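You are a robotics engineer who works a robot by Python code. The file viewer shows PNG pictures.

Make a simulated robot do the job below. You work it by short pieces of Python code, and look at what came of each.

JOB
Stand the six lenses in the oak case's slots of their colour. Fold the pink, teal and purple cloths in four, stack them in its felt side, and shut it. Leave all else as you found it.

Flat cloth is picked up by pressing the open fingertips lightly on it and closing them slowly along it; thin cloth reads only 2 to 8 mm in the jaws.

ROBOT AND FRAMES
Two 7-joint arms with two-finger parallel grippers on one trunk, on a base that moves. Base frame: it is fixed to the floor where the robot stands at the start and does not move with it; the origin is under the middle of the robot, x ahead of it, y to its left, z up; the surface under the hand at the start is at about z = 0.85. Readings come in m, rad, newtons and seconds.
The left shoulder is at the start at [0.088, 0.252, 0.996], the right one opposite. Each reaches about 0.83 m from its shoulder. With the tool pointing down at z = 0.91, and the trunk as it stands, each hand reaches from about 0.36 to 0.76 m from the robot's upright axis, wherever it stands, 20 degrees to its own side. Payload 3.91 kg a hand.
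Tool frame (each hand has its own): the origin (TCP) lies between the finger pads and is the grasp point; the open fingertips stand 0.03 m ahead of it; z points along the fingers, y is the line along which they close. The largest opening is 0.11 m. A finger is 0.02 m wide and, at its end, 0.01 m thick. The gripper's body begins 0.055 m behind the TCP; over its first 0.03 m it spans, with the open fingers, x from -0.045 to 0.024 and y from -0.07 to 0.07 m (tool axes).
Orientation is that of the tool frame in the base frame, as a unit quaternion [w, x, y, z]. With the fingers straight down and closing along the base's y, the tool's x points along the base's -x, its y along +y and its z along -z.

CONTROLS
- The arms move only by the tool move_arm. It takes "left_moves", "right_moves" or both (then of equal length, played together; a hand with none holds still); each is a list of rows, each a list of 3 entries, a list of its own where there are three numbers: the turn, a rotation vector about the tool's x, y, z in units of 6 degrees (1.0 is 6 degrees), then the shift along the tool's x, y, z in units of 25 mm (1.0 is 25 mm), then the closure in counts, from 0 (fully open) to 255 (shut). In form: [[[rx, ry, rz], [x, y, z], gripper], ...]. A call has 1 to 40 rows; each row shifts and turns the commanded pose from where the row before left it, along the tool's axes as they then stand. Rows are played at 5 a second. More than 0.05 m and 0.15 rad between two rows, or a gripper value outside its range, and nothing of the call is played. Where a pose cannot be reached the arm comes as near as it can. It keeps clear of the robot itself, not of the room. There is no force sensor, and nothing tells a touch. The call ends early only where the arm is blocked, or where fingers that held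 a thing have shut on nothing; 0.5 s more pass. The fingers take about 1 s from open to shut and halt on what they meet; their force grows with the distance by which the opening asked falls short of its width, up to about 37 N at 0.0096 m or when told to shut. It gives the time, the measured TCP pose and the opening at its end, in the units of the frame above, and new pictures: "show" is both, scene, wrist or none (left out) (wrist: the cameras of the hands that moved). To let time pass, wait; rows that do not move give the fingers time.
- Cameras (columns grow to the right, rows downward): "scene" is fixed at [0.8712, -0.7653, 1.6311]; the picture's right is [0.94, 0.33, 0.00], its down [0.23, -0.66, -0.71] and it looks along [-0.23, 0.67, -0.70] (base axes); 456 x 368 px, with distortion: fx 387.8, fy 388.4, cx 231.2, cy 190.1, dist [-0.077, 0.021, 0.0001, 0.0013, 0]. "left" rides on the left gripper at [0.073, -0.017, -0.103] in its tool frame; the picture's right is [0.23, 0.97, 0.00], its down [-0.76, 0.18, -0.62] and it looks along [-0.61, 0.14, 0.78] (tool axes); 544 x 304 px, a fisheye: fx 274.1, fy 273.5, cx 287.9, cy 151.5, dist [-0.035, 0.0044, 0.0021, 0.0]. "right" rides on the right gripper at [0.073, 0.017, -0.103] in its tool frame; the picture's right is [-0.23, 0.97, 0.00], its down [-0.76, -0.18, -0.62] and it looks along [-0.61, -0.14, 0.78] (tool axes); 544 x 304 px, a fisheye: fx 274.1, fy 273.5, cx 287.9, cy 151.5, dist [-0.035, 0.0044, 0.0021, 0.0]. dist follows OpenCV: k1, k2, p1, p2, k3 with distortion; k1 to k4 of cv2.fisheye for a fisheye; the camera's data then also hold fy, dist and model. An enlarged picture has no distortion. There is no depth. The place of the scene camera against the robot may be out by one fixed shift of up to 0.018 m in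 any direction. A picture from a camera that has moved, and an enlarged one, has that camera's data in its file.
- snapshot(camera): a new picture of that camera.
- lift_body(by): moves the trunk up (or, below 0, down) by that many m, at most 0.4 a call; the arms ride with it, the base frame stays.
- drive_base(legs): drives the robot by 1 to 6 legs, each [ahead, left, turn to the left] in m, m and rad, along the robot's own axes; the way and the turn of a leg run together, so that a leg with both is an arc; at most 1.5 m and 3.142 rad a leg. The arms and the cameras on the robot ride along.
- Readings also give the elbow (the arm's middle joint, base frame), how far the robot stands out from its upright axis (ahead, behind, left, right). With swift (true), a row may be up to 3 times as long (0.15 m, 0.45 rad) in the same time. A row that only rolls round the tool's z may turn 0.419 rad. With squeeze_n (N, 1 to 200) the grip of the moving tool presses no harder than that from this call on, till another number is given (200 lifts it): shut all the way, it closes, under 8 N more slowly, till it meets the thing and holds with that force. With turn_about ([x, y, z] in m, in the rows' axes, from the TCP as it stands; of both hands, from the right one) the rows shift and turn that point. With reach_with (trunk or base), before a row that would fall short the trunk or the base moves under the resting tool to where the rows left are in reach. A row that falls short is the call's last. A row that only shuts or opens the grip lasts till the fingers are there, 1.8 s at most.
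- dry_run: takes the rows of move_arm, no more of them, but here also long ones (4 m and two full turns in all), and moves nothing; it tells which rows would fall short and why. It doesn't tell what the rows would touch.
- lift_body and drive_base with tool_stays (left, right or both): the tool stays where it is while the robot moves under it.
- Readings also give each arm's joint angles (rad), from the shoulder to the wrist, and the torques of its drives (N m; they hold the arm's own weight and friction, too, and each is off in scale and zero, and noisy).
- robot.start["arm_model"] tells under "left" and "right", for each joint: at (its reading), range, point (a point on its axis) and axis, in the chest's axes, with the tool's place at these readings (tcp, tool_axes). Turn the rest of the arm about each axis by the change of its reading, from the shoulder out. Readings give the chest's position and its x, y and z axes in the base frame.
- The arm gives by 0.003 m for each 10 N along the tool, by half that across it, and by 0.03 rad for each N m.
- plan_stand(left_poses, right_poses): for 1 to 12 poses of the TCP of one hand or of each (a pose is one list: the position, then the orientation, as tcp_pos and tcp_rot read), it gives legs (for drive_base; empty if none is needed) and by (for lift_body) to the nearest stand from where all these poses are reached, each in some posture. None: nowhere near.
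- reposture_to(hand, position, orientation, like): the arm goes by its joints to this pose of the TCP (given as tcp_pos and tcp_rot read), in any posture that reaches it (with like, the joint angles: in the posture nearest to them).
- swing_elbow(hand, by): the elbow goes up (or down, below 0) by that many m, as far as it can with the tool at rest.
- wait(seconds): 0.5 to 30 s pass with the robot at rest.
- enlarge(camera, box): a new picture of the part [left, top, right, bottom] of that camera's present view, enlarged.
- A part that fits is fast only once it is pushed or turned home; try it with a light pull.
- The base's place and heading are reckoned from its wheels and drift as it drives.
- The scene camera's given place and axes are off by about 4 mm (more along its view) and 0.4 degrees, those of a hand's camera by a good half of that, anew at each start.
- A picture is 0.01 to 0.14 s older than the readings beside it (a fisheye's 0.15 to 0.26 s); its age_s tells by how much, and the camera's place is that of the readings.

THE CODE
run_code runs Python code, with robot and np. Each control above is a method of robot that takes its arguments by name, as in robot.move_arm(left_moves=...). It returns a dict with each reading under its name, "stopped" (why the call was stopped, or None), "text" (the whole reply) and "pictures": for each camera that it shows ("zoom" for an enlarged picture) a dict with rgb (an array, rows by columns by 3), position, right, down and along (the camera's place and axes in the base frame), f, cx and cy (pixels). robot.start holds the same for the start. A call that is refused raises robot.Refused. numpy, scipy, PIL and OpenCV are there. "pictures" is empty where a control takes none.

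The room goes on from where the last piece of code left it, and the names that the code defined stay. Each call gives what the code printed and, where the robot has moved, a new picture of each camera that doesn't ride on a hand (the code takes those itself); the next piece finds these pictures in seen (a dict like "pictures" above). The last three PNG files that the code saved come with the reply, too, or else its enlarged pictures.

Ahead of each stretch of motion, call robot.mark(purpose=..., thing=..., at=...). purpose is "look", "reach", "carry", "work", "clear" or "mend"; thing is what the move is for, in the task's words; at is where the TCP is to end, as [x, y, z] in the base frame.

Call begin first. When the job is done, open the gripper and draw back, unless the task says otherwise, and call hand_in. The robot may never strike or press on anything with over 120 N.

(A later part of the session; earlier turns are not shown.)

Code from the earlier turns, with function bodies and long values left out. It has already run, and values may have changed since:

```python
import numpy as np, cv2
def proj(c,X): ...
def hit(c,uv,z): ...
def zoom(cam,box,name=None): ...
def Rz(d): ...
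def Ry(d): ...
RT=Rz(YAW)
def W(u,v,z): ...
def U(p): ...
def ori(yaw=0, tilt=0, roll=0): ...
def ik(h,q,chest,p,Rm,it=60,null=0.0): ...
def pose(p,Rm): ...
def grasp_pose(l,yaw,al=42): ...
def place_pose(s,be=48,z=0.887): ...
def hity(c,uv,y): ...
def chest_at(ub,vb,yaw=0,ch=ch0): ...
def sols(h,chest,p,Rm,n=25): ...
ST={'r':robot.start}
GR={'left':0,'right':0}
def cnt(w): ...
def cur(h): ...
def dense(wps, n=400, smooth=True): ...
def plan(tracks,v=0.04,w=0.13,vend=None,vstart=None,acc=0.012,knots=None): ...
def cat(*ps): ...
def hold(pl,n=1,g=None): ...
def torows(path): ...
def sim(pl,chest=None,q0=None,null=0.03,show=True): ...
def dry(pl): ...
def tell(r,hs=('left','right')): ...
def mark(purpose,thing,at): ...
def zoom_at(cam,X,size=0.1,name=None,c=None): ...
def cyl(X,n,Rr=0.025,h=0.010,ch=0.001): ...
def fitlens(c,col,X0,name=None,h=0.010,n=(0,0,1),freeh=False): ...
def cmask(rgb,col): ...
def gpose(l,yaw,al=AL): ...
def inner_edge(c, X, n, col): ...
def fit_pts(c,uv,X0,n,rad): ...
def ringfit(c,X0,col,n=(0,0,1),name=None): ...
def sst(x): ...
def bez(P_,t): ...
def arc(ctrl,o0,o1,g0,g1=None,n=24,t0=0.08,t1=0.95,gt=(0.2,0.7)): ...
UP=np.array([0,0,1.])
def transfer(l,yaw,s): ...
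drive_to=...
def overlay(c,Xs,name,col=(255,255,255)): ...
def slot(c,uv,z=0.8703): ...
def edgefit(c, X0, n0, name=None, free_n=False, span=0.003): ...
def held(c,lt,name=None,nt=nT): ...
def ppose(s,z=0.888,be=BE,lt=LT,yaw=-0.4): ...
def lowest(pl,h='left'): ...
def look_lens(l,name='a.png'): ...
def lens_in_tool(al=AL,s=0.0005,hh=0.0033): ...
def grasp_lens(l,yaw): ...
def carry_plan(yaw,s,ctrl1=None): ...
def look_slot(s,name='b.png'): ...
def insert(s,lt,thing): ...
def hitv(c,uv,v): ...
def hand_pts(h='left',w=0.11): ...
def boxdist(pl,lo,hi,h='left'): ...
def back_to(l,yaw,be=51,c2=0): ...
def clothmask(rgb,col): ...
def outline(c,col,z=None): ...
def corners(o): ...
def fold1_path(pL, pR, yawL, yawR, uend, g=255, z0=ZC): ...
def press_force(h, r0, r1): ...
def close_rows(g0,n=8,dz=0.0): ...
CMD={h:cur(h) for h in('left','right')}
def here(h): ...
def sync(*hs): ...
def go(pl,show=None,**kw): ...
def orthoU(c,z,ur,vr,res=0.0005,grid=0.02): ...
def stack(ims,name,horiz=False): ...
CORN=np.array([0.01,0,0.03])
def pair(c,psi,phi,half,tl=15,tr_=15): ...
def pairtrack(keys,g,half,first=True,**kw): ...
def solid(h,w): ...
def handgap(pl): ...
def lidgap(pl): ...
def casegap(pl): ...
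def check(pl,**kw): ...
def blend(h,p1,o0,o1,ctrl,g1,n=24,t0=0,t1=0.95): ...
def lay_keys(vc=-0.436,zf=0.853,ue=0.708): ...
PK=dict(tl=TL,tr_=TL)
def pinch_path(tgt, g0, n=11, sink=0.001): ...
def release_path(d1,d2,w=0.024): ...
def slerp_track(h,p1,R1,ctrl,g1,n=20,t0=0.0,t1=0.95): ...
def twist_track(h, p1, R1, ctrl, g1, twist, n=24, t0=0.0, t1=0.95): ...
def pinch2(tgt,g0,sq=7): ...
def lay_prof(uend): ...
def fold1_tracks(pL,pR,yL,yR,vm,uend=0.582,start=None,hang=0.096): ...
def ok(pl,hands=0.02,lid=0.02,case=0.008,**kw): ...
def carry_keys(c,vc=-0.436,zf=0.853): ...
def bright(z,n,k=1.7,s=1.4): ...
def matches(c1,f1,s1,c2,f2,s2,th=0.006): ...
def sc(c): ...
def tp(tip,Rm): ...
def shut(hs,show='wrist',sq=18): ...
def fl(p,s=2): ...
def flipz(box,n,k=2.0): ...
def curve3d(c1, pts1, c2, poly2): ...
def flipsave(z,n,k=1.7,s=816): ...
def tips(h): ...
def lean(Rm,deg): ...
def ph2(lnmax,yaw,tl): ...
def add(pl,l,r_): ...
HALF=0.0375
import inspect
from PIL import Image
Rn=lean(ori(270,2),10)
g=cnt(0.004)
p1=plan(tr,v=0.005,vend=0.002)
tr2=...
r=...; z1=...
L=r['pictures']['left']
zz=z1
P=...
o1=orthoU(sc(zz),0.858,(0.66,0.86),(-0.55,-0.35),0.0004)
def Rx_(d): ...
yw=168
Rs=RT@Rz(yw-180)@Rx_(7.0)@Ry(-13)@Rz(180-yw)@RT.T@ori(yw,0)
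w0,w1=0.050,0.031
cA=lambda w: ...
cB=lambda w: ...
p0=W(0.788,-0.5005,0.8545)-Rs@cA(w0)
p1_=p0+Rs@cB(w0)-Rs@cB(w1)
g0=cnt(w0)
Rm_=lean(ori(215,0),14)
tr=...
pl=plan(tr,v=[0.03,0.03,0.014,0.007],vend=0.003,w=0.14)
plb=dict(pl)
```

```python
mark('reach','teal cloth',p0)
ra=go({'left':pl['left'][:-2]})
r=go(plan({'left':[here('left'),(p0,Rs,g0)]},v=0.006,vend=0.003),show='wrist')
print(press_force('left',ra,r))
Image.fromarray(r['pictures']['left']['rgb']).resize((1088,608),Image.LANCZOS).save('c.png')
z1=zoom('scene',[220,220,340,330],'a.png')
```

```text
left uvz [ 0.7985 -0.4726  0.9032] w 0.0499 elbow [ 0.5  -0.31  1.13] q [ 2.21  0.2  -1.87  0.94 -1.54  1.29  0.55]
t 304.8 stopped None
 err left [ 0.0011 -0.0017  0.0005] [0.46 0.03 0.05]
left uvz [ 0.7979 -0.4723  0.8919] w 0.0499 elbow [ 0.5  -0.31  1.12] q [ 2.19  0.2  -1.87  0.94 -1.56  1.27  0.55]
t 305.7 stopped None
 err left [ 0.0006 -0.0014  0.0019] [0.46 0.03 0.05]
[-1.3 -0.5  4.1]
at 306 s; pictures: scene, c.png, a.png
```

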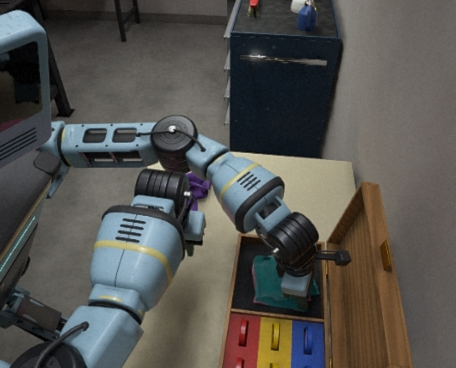

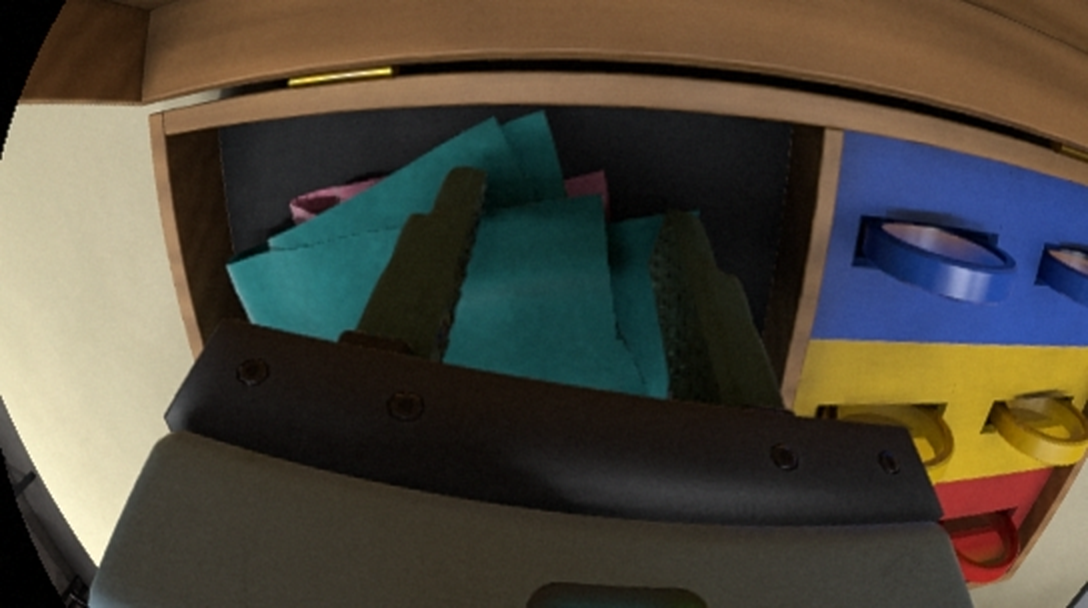

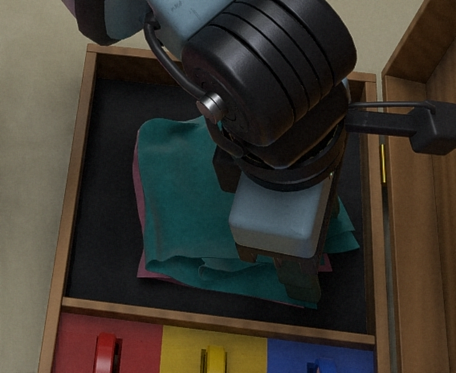

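```python
Rs2=RT@Rz(yw-180)@Rx_(5.3)@Ry(-13)@Rz(180-yw)@RT.T@ori(yw,0)
A0=p0+Rs@cA(w0)-UP*0.0007
q0=A0-Rs2@cA(w0); B0=q0+Rs2@cB(w0)
rows=[here('left'),(q0,Rs2,g0)]
for w in np.linspace(w0,w1,6)[1:]:
    p=B0-Rs2@cB(w); p[2]-=(p+Rs2@cA(w))[2]-A0[2]
    rows.append((p,Rs2,cnt(w)))
print(U(B0),U(rows[-1][0]+Rs2@cB(w1)))
pl={'left':rows}
mark('work','teal cloth',rows[-1][0])
r=go(pl,show='wrist')
print(press_force('left',ra,r))
l=robot.snapshot(camera='left')['pictures']['left']
Image.fromarray(l['rgb']).resize((1088,608),Image.LANCZOS).save('c.png')
z1=zoom('scene',[220,220,340,330],'a.png')
```

```text
[ 0.8004 -0.4421  0.8593] [ 0.8004 -0.4421  0.8576]
left uvz [ 0.8    -0.4625  0.8899] w 0.0315 elbow [ 0.5  -0.3   1.12] q [ 2.18  0.23 -1.86  0.96 -1.54  1.25  0.53]
t 307.2 stopped None
 err left [ 0.0004 -0.0019  0.0024] [-0.03 -0.31  0.02]
[-0.3 -1.   4.8]
at 307 s; pictures: scene, c.png, a.png
```

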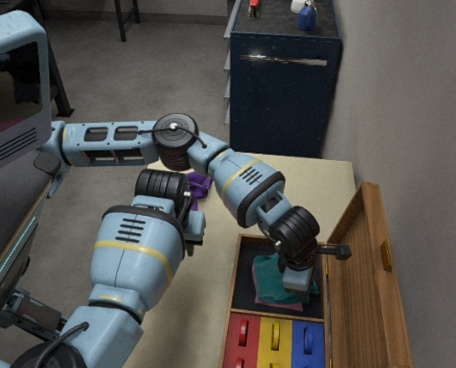

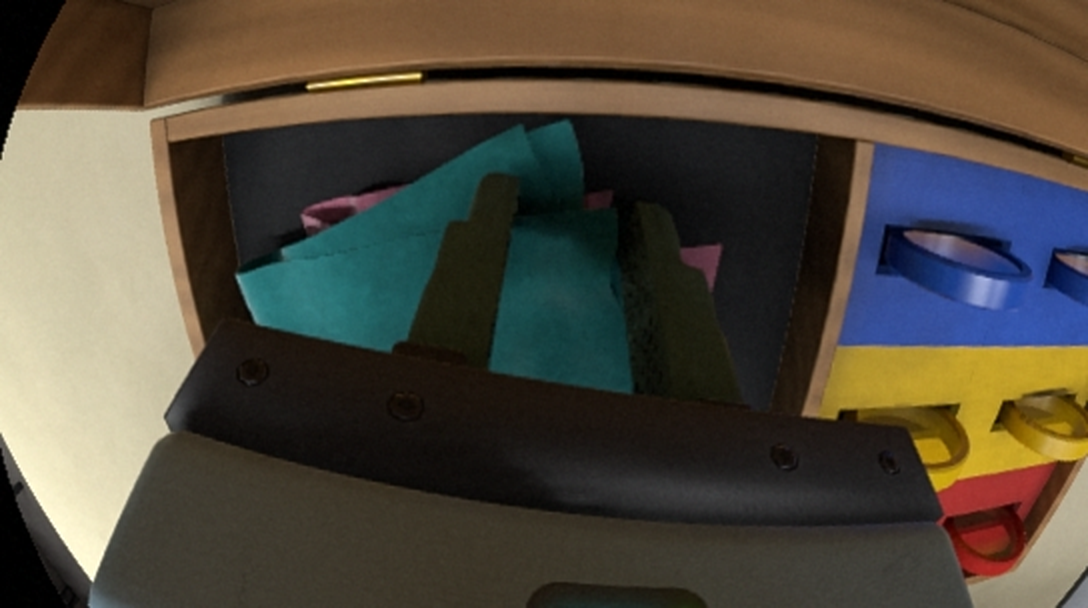

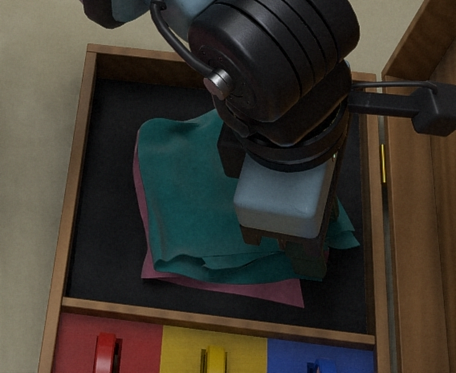

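```python
pc=CMD['left'][0]
w0b=0.054
qh=W(0.782,-0.5015,0.872)-Rs2@cA(w0b)
pl=plan({'left':[here('left'),(pc+UP*0.014,Rs2,GR['left']),(qh+UP*0.002,Rs2,cnt(w0b))]},v=0.008)
print(len(pl['left']),lidgap(pl).min(),casegap(pl).min())
mark('reach','pink cloth',qh)
r=go(pl)
l=robot.snapshot(camera='left')['pictures']['left']
Image.fromarray(l['rgb']).resize((1088,608),Image.LANCZOS).save('c.png')
z1=zoom('scene',[220,220,340,330],'a.png')
z3=zoom('left',[200,40,400,190],'b.png')
```

```text
5 0.00012548655016835636 0.01752437221943516
left uvz [ 0.7922 -0.4704  0.9097] w 0.0536 elbow [ 0.5  -0.29  1.13] q [ 2.22  0.24 -1.85  1.   -1.54  1.28  0.57]
t 308.5 stopped None
 err left [ 0.0002 -0.0015  0.0009] [ 0.19 -0.31  0.04]
at 309 s; pictures: scene, c.png, a.png, b.png
```

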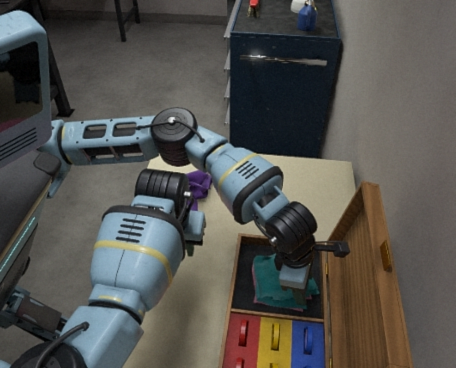

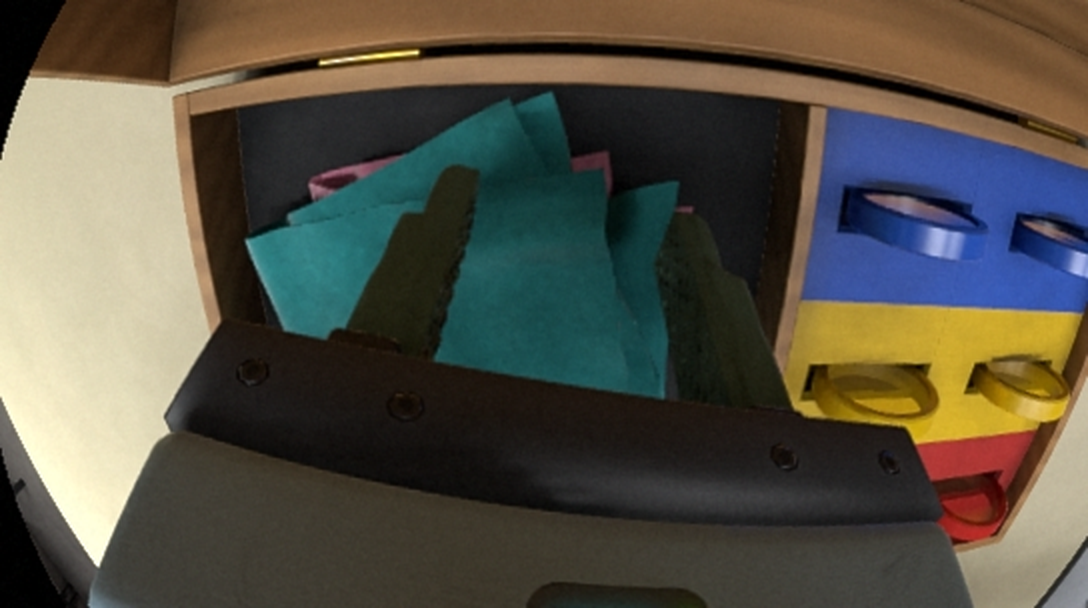

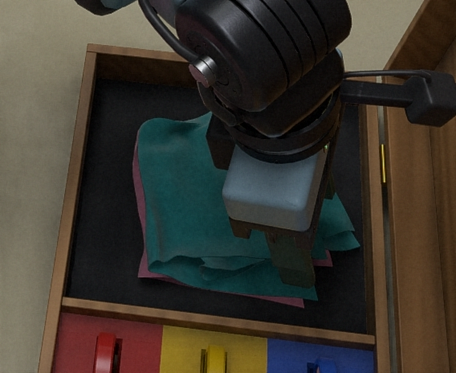

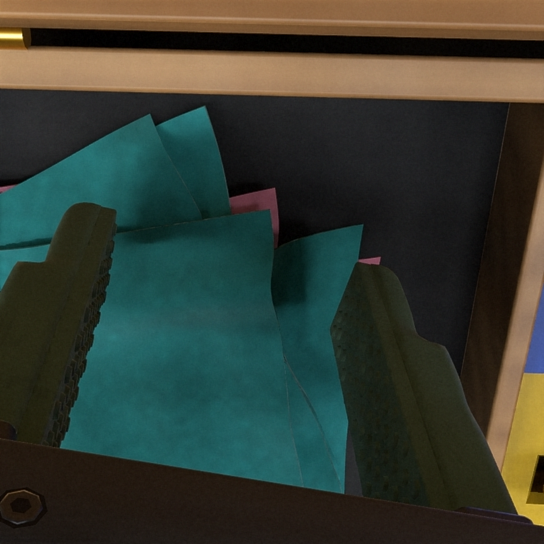

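```python
L=robot.snapshot(camera='left')['pictures']['left']
for k,b,z in [('bot',(679,182),0.858),('top',(603,169),0.863),('in1',(553,92),0.858),('in2',(510,99),0.861),('pink2',(609,152),0.857),('pink1',(692,207),0.856),('topedge',(480,177),0.863),('inedge',(400,155),0.861),('wall',(600,97),0.855),('rim',(600,86),0.8815)]:
    print(k,U(hit(L,(b[0]/2,b[1]/2),z)).round(4))
yw=157
Rs3=RT@Rz(yw-180)@Rx_(1.3)@Ry(-13)@Rz(180-yw)@RT.T@ori(yw,0)
w0,w1=0.047,0.024
A0=W(0.7885,-0.5005,0.8538)
q0=A0-Rs3@cA(w0); q1=A0-Rs3@cA(w1)
print('B0',U(q0+Rs3@cB(w0)),'B0 far outer',U(q0+Rs3@np.array([0.01,-w0/2-0.01,0.03])),'B1',U(q1+Rs3@cB(w1)),'A inner',U(q0+Rs3@np.array([-0.01,w0/2,0.03])))
print('cam',U(q0+Rs3@np.array([0.073,-0.017,-0.103])))
pl=plan({'left':[here('left'),(q0+UP*0.016,Rs3,cnt(w0)),(q0,Rs3,cnt(w0))]},v=[0.008,0.007],vend=0.003,w=0.1)
print(len(pl['left']),lidgap(pl).min(),casegap(pl).min())
```

```text
bot [[ 0.8061 -0.5001  0.858 ]]
top [[ 0.8101 -0.4761  0.863 ]]
in1 [[ 0.8332 -0.4604  0.858 ]]
in2 [[ 0.8312 -0.4477  0.861 ]]
pink2 [[ 0.8145 -0.4779  0.857 ]]
pink1 [[ 0.7976 -0.5053  0.856 ]]
topedge [[ 0.8071 -0.4384  0.863 ]]
inedge [[ 0.8145 -0.4117  0.861 ]]
wall [[ 0.8318 -0.4747  0.855 ]]
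rim [[ 0.836  -0.4745  0.8815]]
B0 [ 0.8108 -0.448   0.8551] B0 far outer [ 0.8326 -0.4466  0.8598] B1 [ 0.8018 -0.4692  0.8546] A inner [ 0.7924 -0.4913  0.854 ]
cam [ 0.8538 -0.477   1.0032]
7 -0.0061403498669777255 0.006272279836864968
at 309 s; pictures: none, as the robot has not moved
```

```python
A0=W(0.7875,-0.5005,0.8538)
q0=A0-Rs3@cA(w0)
pl=plan({'left':[here('left'),(q0+UP*0.016,Rs3,cnt(w0)),(q0,Rs3,cnt(w0))]},v=[0.008,0.007],vend=0.003,w=0.1)
mark('reach','teal cloth',q0)
ra=ST['r']; r=go(pl)
print(press_force('left',ra,r))
l=robot.snapshot(camera='left')['pictures']['left']
Image.fromarray(l['rgb']).resize((1088,608),Image.LANCZOS).save('c.png')
f=press_force('left',ra,r)
if not r['stopped'] and f[2]<18:
    rows=[here('left')]+[(A0-Rs3@cA(w),Rs3,cnt(w)) for w in np.linspace(w0,w1,7)[1:]]
    mark('work','teal cloth',rows[-1][0])
    r=go({'left':rows})
    print(press_force('left',ra,r))
    l=robot.snapshot(camera='left')['pictures']['left']
    Image.fromarray(l['rgb']).resize((1088,608),Image.LANCZOS).save('b.png')
z1=zoom('scene',[220,220,340,330],'a.png')
```

```text
left uvz [ 0.8036 -0.4731  0.8889] w 0.0465 elbow [ 0.5  -0.3   1.11] q [ 2.15  0.23 -1.79  0.9  -1.49  1.23  0.28]
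t 310.1 stopped None
 err left [ 0.0005 -0.0016  0.0029] [ 0.39 -0.18 -0.24]
[0.1 2.  3.9]
left uvz [ 0.8    -0.4817  0.8887] w 0.0242 elbow [ 0.5  -0.3   1.11] q [ 2.15  0.22 -1.8   0.92 -1.5   1.23  0.31]
t 311.8 stopped None
 err left [0.0014 0.0004 0.0029] [ 0.47 -0.31  0.  ]
[1.2 3.  5.3]
at 312 s; pictures: scene, c.png, b.png, a.png
```

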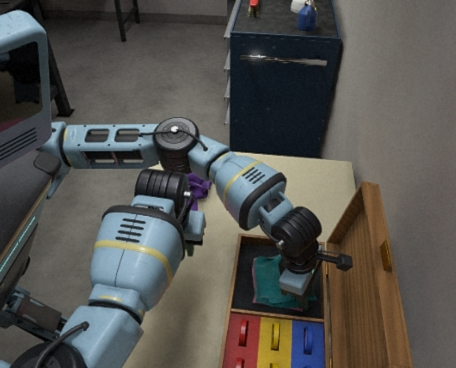

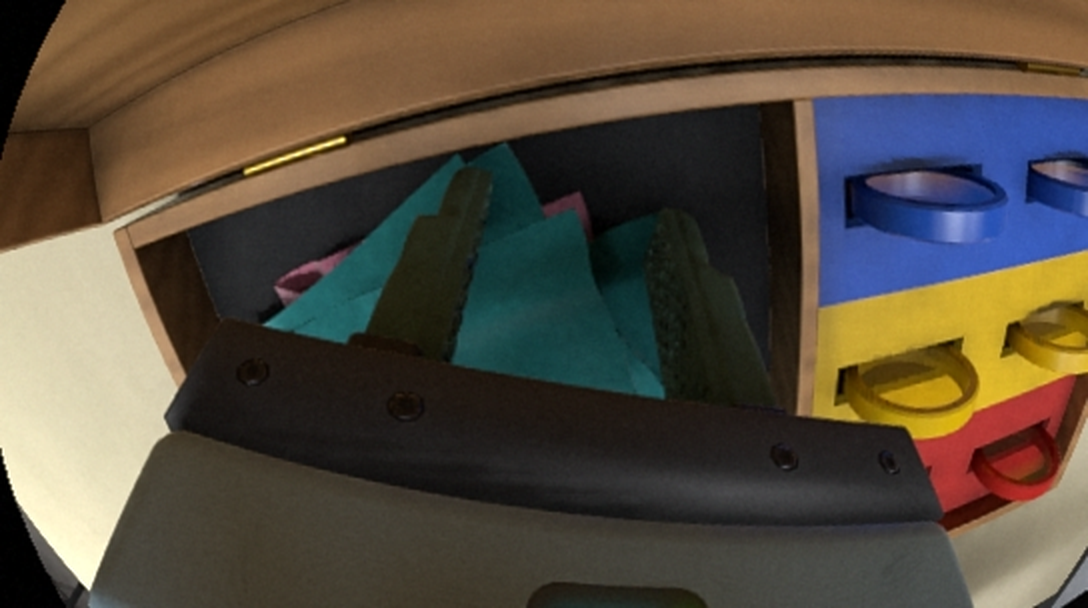

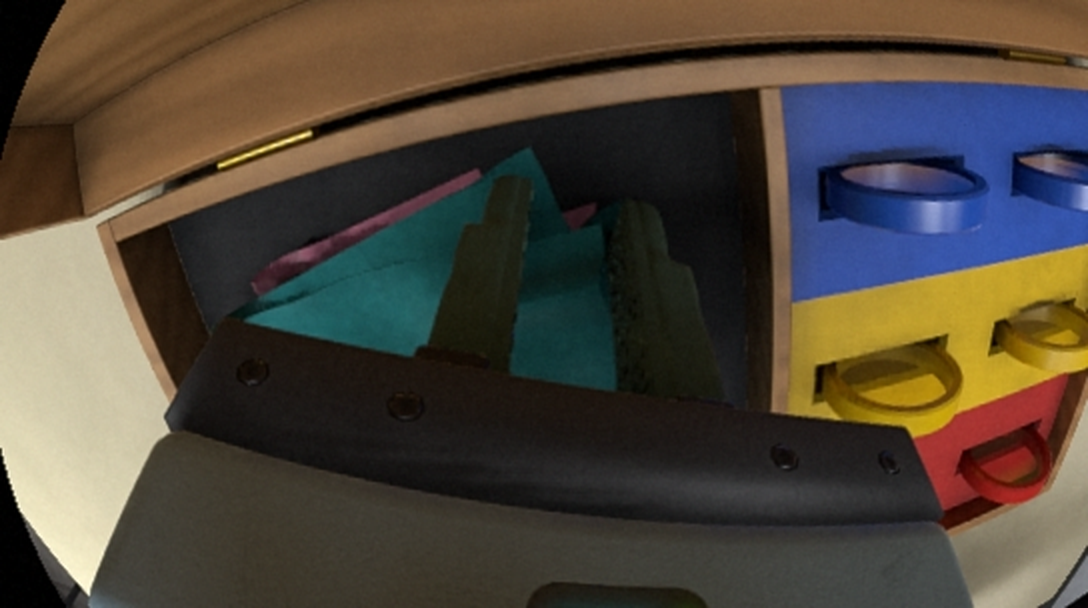

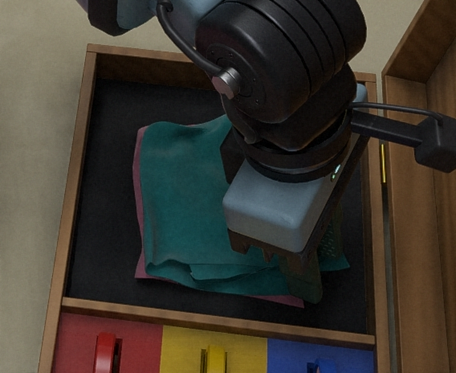

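```python
pc=CMD['left'][0]
Rb=lean(ori(140,0),12)
pl=plan({'left':[here('left'),(pc+W(-0.002,0,0.018),Rs3,GR['left']),(pc+W(-0.02,0.005,0.05),Rs3,GR['left']),(tp((0.745,-0.435,0.94),Rb),Rb,GR['left'])]},v=[0.008,0.02,0.03])
print(len(pl['left']),lidgap(pl).round(3),casegap(pl).min())
plb=dict(pl); plb['right']=[here('right')]*len(pl['left']); print(handgap(plb).min())
if handgap(plb).min()>0.02:
    mark('clear','teal cloth',pl['left'][-1][0])
    r=go(pl)
    L=robot.snapshot(camera='left')['pictures']['left']
    Image.fromarray(L['rgb']).resize((1088,608),Image.LANCZOS).save('c.png')
    z1=zoom('scene',[220,220,340,330],'a.png')
    z2=zoom('scene',[275,270,330,320],'b.png')
```

```text
9 [-0.001  0.001  0.004  0.008  0.021  0.035  0.055  0.071  0.079] 0.01622997469000632
0.050185862934022524
left uvz [ 0.7394 -0.4362  0.9702] w 0.0239 elbow [ 0.48 -0.22  1.17] q [ 2.36  0.45 -1.82  1.34 -1.48  1.37  0.18]
t 313.8 stopped None
 err left [ 0.0006 -0.0012  0.0009] [ 0.32 -0.06 -0.04]
at 314 s; pictures: scene, c.png, a.png, b.png
```

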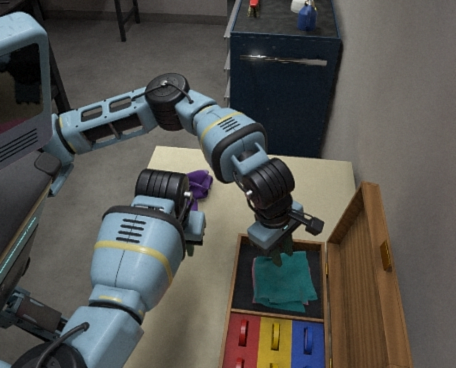

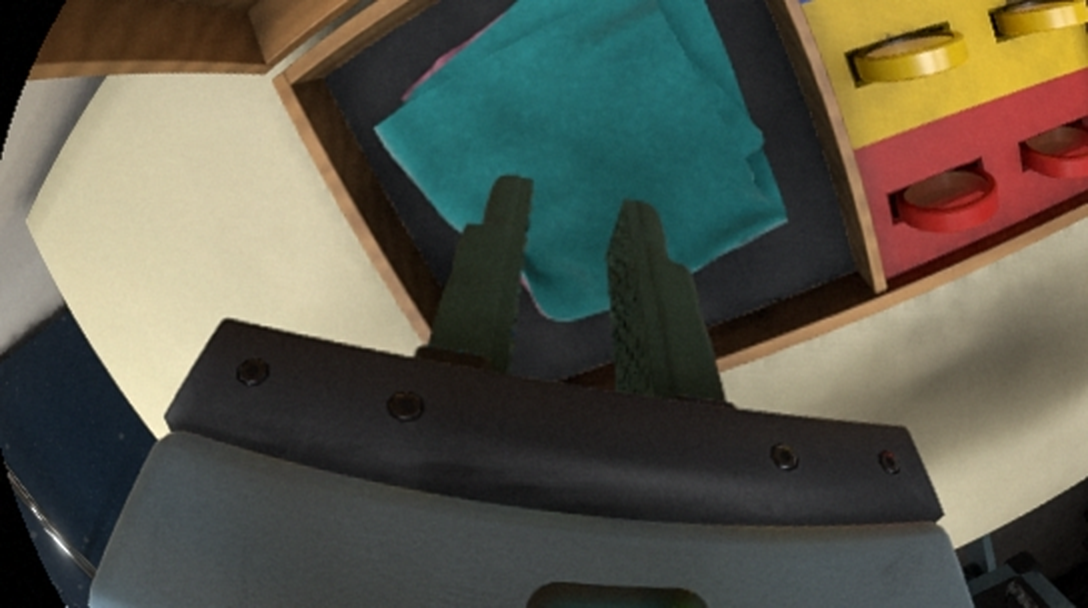

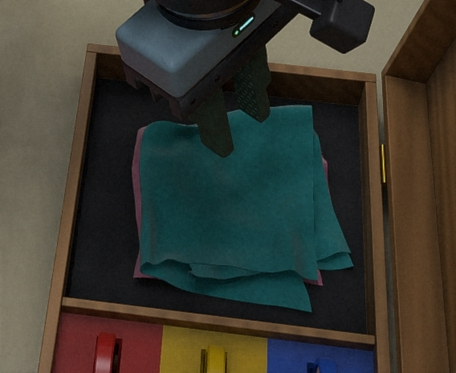

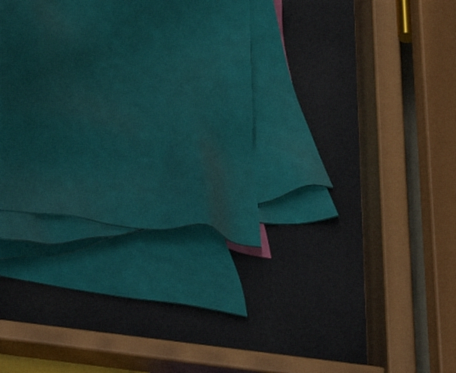

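```python
cs={}
for k,a,z in [('bot',(247,317),0.858),('top',(260,247),0.864),('in1',(338,217),0.858),('in2',(333,187),0.861),('pink2',(271,258),0.857)]:
    cs[k]=U(hit(sc(z2),a,z))[0]; print(k,cs[k].round(4))
print(np.linalg.norm(cs['bot']-cs['in2']),np.linalg.norm(cs['bot']-cs['in1']))
print('pink inner',U(hit(l,(478/2,170/2),0.856)).round(4))
z3=zoom('scene',[175,155,235,210],'b.png')
R_=robot.snapshot(camera='right')['pictures']['right']
Image.fromarray(R_['rgb']).resize((1088,608),Image.LANCZOS).save('c.png')
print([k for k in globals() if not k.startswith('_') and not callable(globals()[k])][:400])
```

```text
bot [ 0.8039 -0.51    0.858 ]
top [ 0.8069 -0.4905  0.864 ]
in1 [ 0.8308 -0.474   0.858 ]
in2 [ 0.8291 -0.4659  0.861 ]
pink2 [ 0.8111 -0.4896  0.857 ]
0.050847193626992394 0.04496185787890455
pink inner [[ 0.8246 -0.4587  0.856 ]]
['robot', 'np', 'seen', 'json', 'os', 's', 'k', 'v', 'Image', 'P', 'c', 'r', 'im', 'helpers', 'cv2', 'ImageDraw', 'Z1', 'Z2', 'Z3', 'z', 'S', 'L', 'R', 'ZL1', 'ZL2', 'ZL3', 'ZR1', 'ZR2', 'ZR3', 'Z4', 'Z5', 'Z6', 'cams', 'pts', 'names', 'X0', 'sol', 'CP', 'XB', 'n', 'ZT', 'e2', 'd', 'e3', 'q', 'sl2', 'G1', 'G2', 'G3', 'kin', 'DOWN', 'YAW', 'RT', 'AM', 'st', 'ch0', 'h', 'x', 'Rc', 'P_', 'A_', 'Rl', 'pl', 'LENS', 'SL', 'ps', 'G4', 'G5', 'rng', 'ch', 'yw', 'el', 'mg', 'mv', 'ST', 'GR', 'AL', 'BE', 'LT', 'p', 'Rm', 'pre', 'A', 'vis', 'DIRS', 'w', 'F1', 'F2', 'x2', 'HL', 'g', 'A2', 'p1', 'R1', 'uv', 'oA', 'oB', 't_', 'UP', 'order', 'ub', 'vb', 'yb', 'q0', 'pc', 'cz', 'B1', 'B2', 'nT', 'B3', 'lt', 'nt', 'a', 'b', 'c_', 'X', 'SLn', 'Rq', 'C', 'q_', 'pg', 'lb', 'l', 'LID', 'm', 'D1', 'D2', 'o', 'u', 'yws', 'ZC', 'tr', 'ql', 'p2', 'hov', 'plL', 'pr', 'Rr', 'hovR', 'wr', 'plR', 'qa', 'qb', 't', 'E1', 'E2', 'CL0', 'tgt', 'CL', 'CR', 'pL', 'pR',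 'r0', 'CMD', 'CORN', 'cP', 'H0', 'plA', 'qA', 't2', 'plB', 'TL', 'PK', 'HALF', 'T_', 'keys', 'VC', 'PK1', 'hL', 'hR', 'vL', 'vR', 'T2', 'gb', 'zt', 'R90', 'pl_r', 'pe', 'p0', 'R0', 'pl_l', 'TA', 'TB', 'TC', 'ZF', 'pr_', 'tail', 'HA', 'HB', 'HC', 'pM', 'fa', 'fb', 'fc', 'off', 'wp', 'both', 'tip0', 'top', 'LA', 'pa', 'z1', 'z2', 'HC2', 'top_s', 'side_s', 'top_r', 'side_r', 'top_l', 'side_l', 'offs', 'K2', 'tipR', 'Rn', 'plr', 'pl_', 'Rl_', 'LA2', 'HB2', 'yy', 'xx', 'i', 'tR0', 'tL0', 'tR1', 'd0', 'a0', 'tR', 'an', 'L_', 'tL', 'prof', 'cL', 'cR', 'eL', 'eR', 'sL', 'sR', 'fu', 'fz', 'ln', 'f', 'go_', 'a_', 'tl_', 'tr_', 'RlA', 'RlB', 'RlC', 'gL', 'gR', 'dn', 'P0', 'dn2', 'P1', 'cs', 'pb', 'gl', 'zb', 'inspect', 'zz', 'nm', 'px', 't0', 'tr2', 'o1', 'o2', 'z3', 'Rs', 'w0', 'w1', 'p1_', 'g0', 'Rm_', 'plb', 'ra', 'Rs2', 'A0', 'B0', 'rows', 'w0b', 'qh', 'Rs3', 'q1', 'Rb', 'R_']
at 314 s; pictures: b.png, c.png
```

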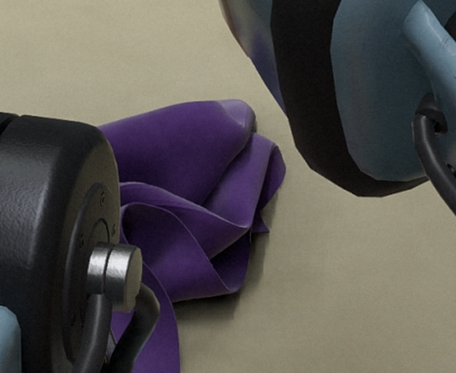

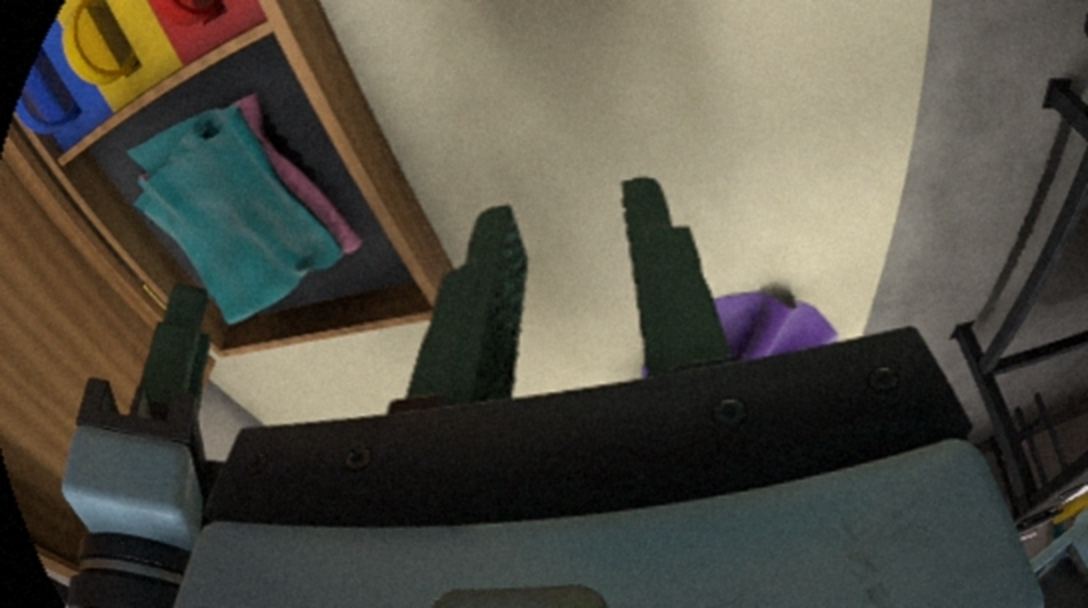

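```python
print(PK,HALF,CORN)
mark('reach','purple cloth',W(0.498,-0.28,1.0))
r=drive_to(0.06,-0.40,0); sync()
print(tips('left'),tips('right'))
```

```text
{'tl': 18, 'tr_': 18} 0.0375 [0.01 0.   0.03]
base [ 0.0596 -0.4026  0.    ] -0.2419145539751124 stopped None
[ 0.7065 -0.2394  0.941 ] [ 0.4969 -0.2749  0.975 ]
at 316 s; pictures: scene
```

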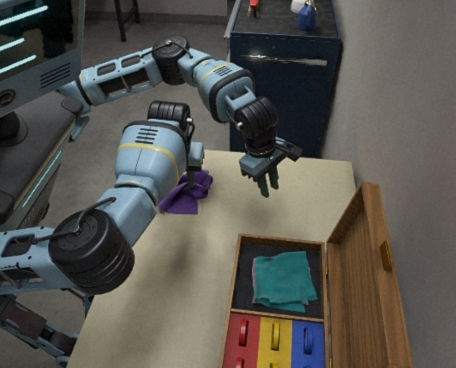

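```python
ZP=zoom('scene',[150,155,230,225],'z.png')
R_=robot.snapshot(camera='right')['pictures']['right']
L=robot.snapshot(camera='left')['pictures']['left']
stack([Image.fromarray(R_['rgb']).resize((1088,608),Image.LANCZOS),Image.fromarray(L['rgb']).resize((1088,608),Image.LANCZOS)],'c.png')
Image.fromarray(ZP['rgb']).resize((ZP['rgb'].shape[1]*2,ZP['rgb'].shape[0]*2),Image.LANCZOS).save('a.png')
o1=orthoU(sc(ZP),0.848,(0.32,0.60),(-0.32,-0.04),0.0005); o2=orthoU(R_,0.848,(0.32,0.60),(-0.32,-0.04),0.0005)
stack([o1,o2],'b.png',horiz=True)
```

```text
at 316 s; pictures: c.png, a.png, b.png
```

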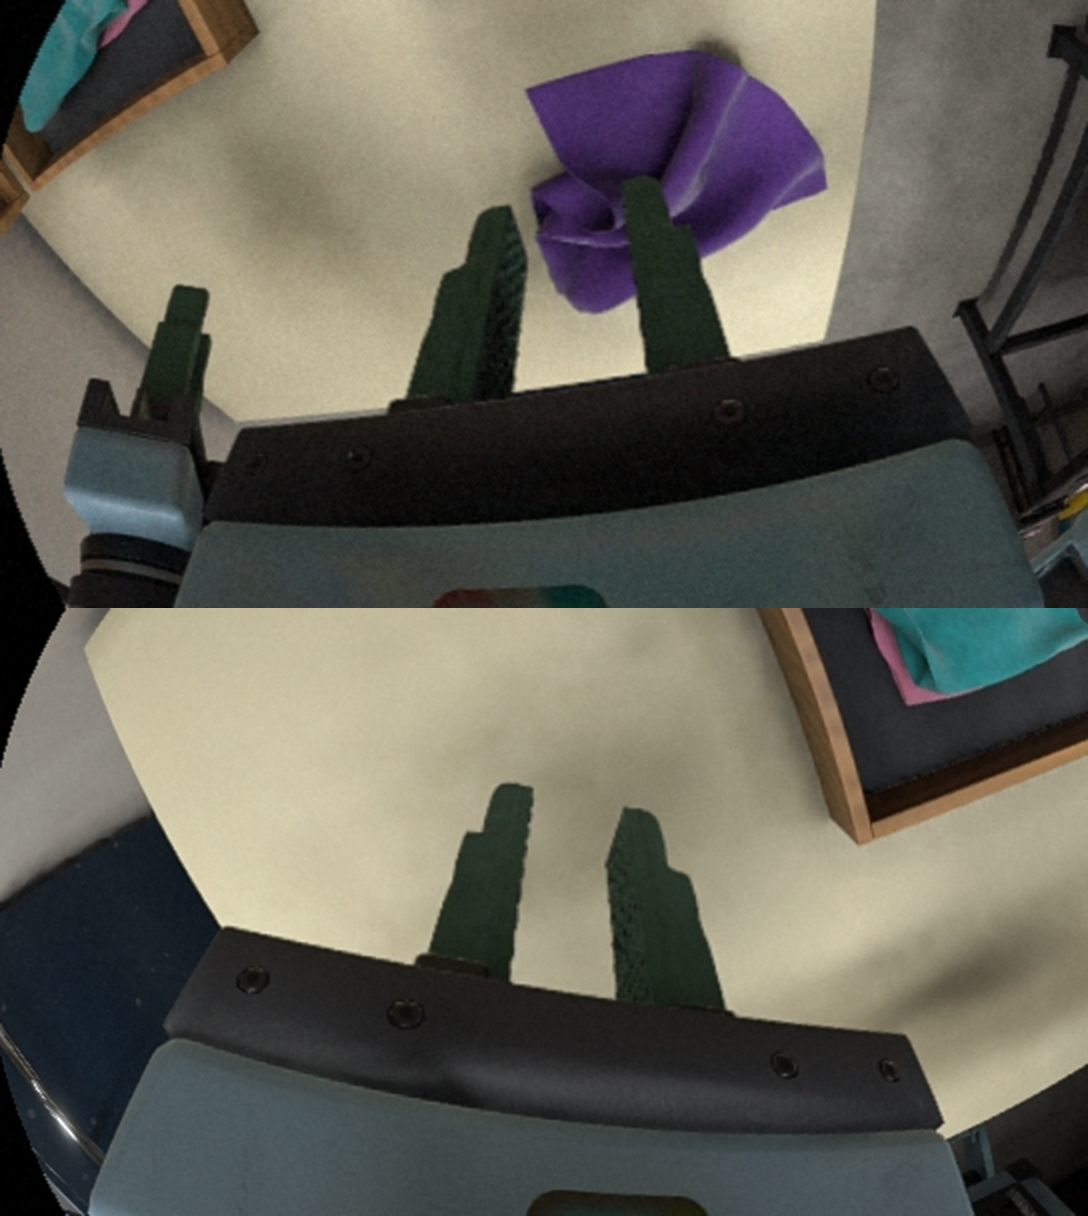

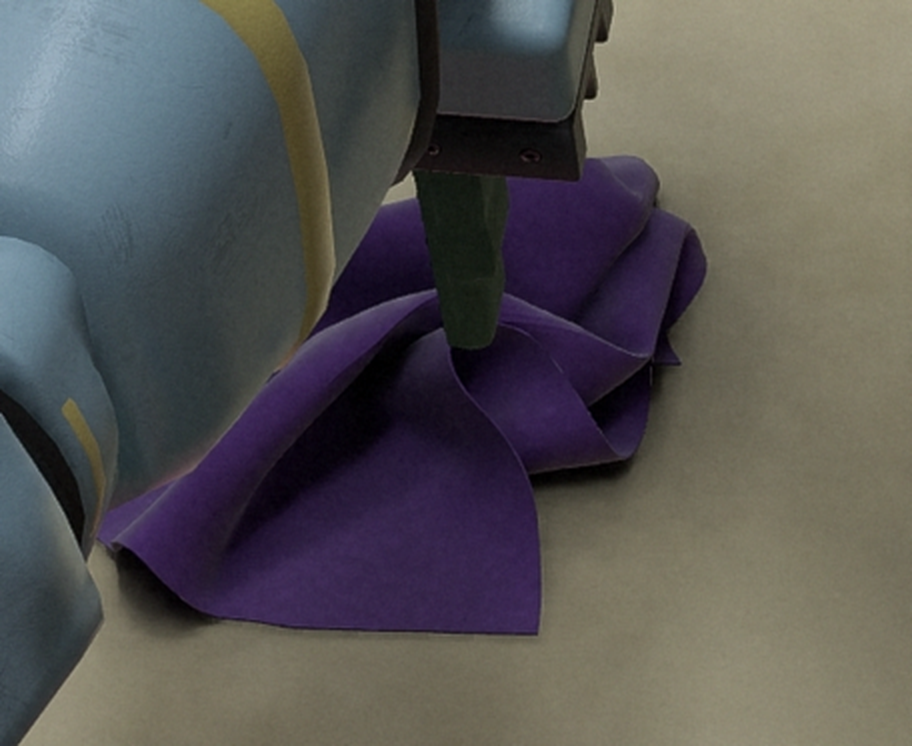

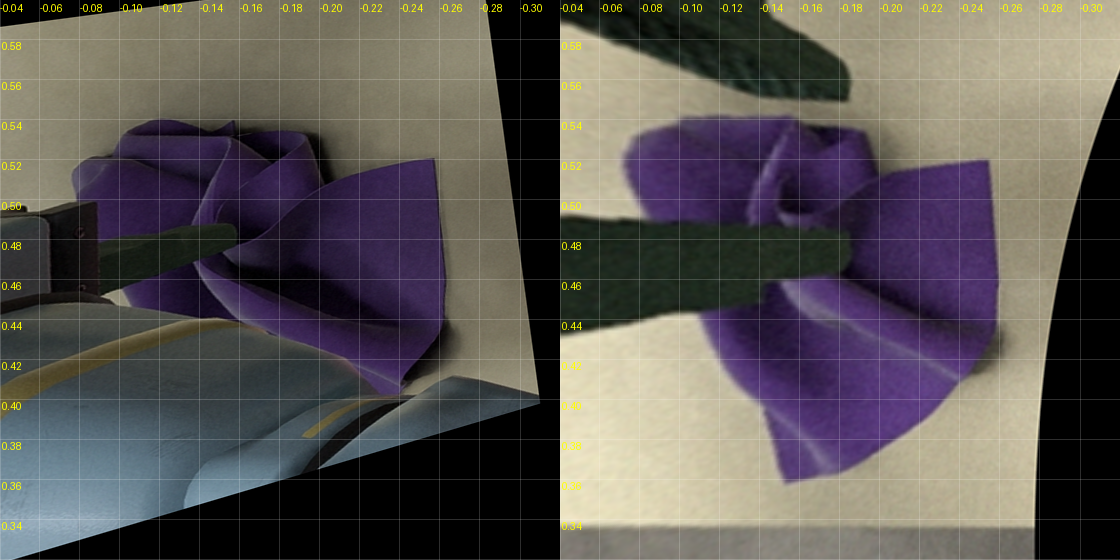

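```python
print('case NL',U(hit(L,(862/2,235/2),0.8815)).round(4),U(hit(R_,(228/2,55/2),0.8815)).round(4),'FL',U(hit(R_,(32/2,189/2),0.8815)).round(4))
ZB=zoom('right',[330,20,430,130],'z.png'); bright(ZB,'a.png',1.5,1.5)
ZA=zoom('right',[250,10,430,170],'z.png'); bright(ZA,'b.png',1.5,1.5)
print('A',U(hit(R_,(527/2,89/2),0.8475)).round(4),'B',U(hit(R_,(827/2,188/2),0.8475)).round(4))
for k in ('Z1','Z2','Z3','Z4','Z5','Z6','ZL1','ZL2','ZL3','ZR1','ZR2','ZR3','G1','G2','G3','G4','G5','F1','F2','B1','B2','B3','D1','D2','E1','E2'):
    c_=globals()[k]
    if isinstance(c_,dict) and 'rgb' in c_:
        try: print(k,U(c_['position']).round(2),round(c_['f']),np.round(proj(c_,W(0.37,-0.165,0.85)[None]),0),c_['rgb'].shape)
        except Exception as e: print(k,e)
```

```text
case NL [[ 0.6391 -0.3318  0.8815]] [[ 0.6342 -0.3354  0.8815]] FL [[ 0.8388 -0.3381  0.8815]]
A [[ 0.5192 -0.2531  0.8475]] B [[ 0.3576 -0.1517  0.8475]]
Z1 [ 0.7  -0.92  1.63] 1465 [[ 47. 217.]] (373, 456, 3)
Z2 [ 0.7  -0.92  1.63] 1248 [[-284.  188.]] (373, 456, 3)
Z3 [ 0.7  -0.92  1.63] 818 [[-122.  -37.]] (373, 456, 3)
Z4 [ 0.7  -0.92  1.63] 936 [[201. -47.]] (373, 456, 3)
Z5 [ 0.7  -0.92  1.63] 1446 [[-234. -346.]] (373, 456, 3)
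Z6 [ 0.7  -0.92  1.63] 1181 [[-427.   64.]] (373, 456, 3)
ZL1 [ 0.39 -0.09  1.25] 867 [[ 152. -419.]] (544, 544, 3)
ZL2 [ 0.39 -0.09  1.25] 627 [[ 870. -311.]] (544, 544, 3)
ZL3 [ 0.39 -0.09  1.25] 757 [[250. -33.]] (544, 544, 3)
ZR1 [ 0.25 -0.43  1.23] 865 [[ 147. -392.]] (544, 544, 3)
ZR2 [ 0.25 -0.43  1.23] 463 [[265. 169.]] (544, 544, 3)
ZR3 [ 0.25 -0.43  1.23] 988 [[1323. -437.]] (544, 544, 3)
G1 [ 0.7  -0.92  1.63] 1394 [[150. 663.]] (373, 456, 3)
G2 [ 0.7  -0.92  1.63] 823 [[351. 287.]] (373, 456, 3)
G3 [ 0.39 -0.09  1.25] 851 [[ 479. -346.]] (544, 544, 3)
G4 [ 0.7  -0.92  1.63] 665 [[284. 107.]] (373, 456, 3)
G5 [ 0.25 -0.43  1.23] 401 [[945. 135.]] (544, 544, 3)
F1 [0.35 0.05 0.96] 2029 [[44.  8.]] (544, 544, 3)
F2 [0.35 0.05 0.96] 2029 [[-1056.  -194.]] (544, 544, 3)
B1 [ 0.65 -0.63  1.12] 745 [[-2489.  1827.]] (544, 544, 3)
B2 [ 0.65 -0.63  1.12] 654 [[-2108.  1395.]] (544, 544, 3)
B3 [ 0.65 -0.63  1.12] 1157 [[-4177.  2517.]] (544, 544, 3)
D1 [ 0.43 -0.96  1.23] 597 [[ 2794. -1420.]] (544, 544, 3)
D2 [ 0.43 -0.96  1.23] 279 [[1428. -239.]] (544, 544, 3)
E1 [ 0.43 -0.96  1.23] 420 [[2646. -804.]] (544, 544, 3)
E2 [ 0.43 -0.96  1.23] 415 [[ 2961. -1127.]] (544, 544, 3)
at 316 s; pictures: a.png, z.png, b.png
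```

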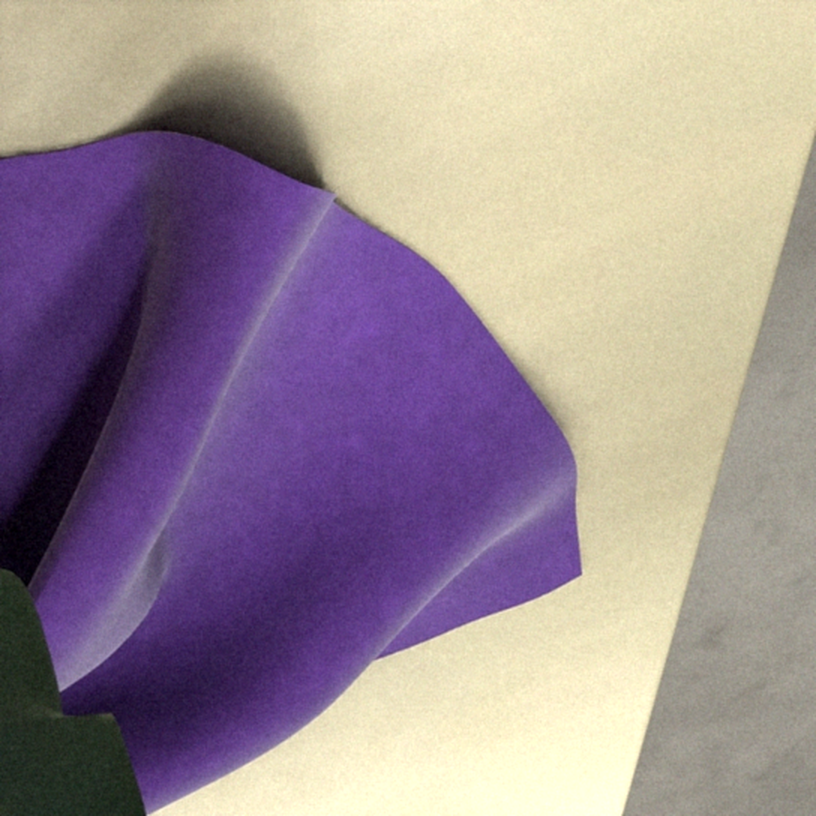

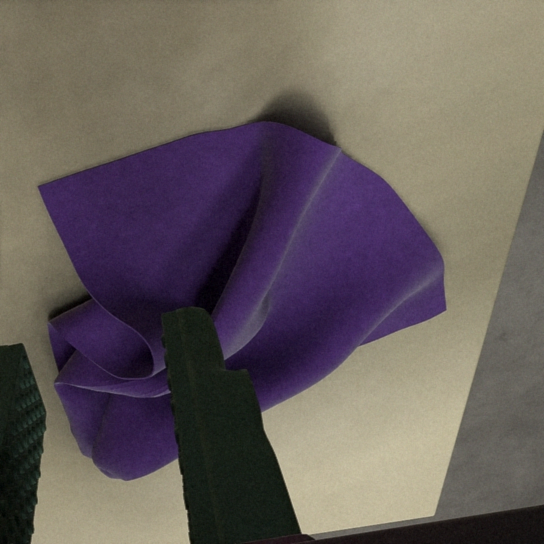

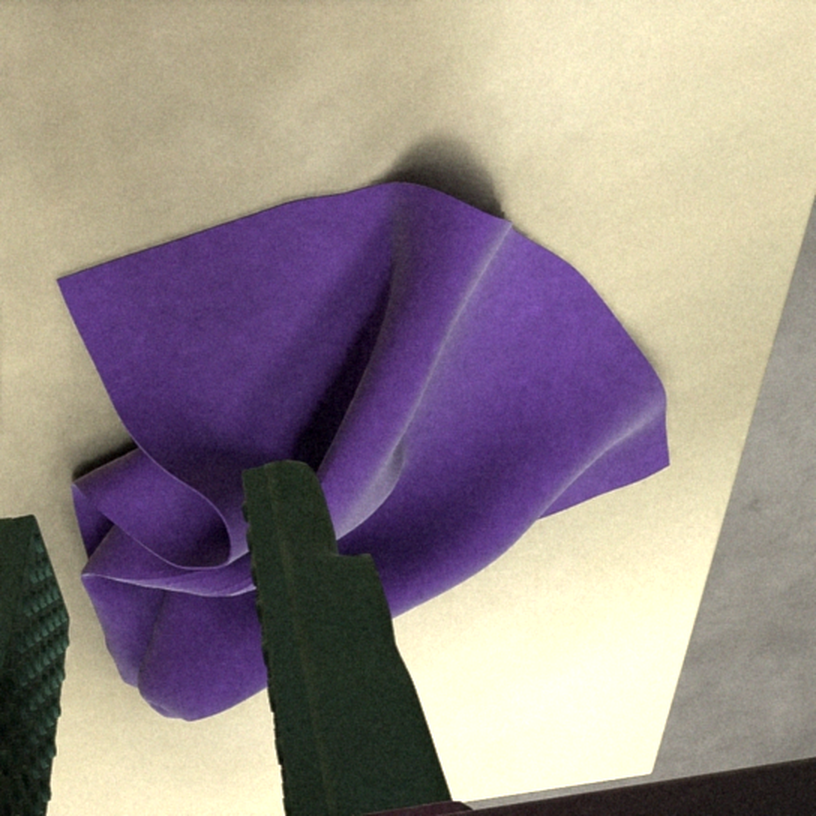

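```python
def cpose(corner_xy,along,inward,yaw,tilt,z,da=0.023,di=0.012):
    Rm=ori(yaw,tilt); c=np.array(corner_xy)+da*np.array(along)+di*np.array(inward)
    sg=1 if tilt>=0 else -1
    p=W(c[0],c[1],z)-Rm@np.array([0,0,0.03])
    low=(p+Rm@np.array([0.01*sg,0,0.03]))[2]; p[2]+=z-low
    return p,Rm
g32=cnt(0.032)
def dirs(y): a=np.radians(y); return np.array([np.cos(a),np.sin(a)]),np.array([-np.sin(a),np.cos(a)])
for yl in (15,22):
  for tl in (-6,-10):
    for trr in (10,18,24):
        hL_,nL_=dirs(yl); hR_,nR_=dirs(95)
        PL=cpose((0.3576,-0.1517),-nL_,hL_,yl,tl,0.8468,di=0.012); PR=cpose((0.5192,-0.2531),nR_,hR_,95,trr,0.8462,di=0.016)
        t={'left':[(*PL,g32)],'right':[(*PR,g32)]}
        print(yl,tl,trr,handgap(t).round(3))
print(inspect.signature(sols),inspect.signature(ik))
print(ST['r'].keys())
```

```text
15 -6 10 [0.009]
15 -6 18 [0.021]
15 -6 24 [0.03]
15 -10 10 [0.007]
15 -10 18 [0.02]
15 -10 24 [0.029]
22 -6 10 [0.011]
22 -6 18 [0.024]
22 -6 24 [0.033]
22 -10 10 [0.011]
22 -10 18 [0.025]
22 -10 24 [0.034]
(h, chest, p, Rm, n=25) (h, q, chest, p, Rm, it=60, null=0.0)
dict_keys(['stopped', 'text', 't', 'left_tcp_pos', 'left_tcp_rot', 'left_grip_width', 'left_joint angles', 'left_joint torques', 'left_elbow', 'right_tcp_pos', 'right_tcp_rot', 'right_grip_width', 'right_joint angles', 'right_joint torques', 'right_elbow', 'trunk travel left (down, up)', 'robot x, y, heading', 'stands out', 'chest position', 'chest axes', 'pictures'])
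at 316 s; pictures: none, as the robot has not moved
```

```python
hL_,nL_=dirs(20); hR_,nR_=dirs(95)
PL=cpose((0.3576,-0.1517),-nL_,hL_,20,-8,0.8468,di=0.011); PR=cpose((0.5192,-0.2531),nR_,hR_,95,20,0.8462,di=0.019)
hvL=PL[0]+UP*0.045; hvR=PR[0]+UP*0.04
trL=twist_track('left',hvL,PL[1],[W(0.66,-0.12,1.02),W(0.42,-0.06,1.03),hvL+W(0,0.015,0.04)],g32,-120,t1=0.85)
pl_l=plan({'left':trL},v=0.04,w=0.14)
n=len(pl_l['left'])
trR=slerp_track('right',hvR,PR[1],[CMD['right'][0]+W(0,-0.005,-0.03),hvR+UP*0.025],g32,n=20)
pl_r=plan({'right':trR},v=0.012)
m=len(pl_r['right']); print(n,m)
pl={'left':pl_l['left'],'right':[pl_r['right'][0]]*(n-m)+pl_r['right']}
print(ok(pl),handgap(pl).round(3))
print(np.array([U(p+Rm[:,2]*0.03) for p,Rm,g in pl['left']]).round(3))
```

```text
20 10
left n 19 maxerr 0.0 min elbow z 1.111 min margin 0.06 q [ 2.2   1.1  -1.62  2.46 -1.37  1.54 -1.44]
right n 19 maxerr 0.0 min elbow z 1.086 min margin 0.38 q [ 2.07 -0.02 -1.53  1.53  1.58 -1.26 -0.12]
gaps: hands 0.023 lid 0.127 case 0.089
DRY 19 rows: every row is in reach
True [0.05  0.051 0.048 0.05  0.062 0.069 0.08  0.074 0.062 0.058 0.059 0.063 0.069 0.074 0.061 0.052 0.045 0.038 0.028 0.023]
[[ 0.707 -0.239  0.941]
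 [ 0.702 -0.228  0.946]
 [ 0.69  -0.21   0.953]
 [ 0.669 -0.186  0.962]
 [ 0.644 -0.168  0.969]
 [ 0.619 -0.154  0.973]
 [ 0.594 -0.143  0.975]
 [ 0.57  -0.134  0.977]
 [ 0.546 -0.128  0.977]
 [ 0.523 -0.124  0.975]
 [ 0.5   -0.121  0.973]
 [ 0.479 -0.12   0.97 ]
 [ 0.459 -0.121  0.965]
 [ 0.44  -0.124  0.96 ]
 [ 0.423 -0.128  0.952]
 [ 0.408 -0.134  0.944]
 [ 0.394 -0.143  0.933]
 [ 0.383 -0.154  0.919]
 [ 0.377 -0.165  0.902]
 [ 0.376 -0.17   0.893]]
at 316 s; pictures: scene
```

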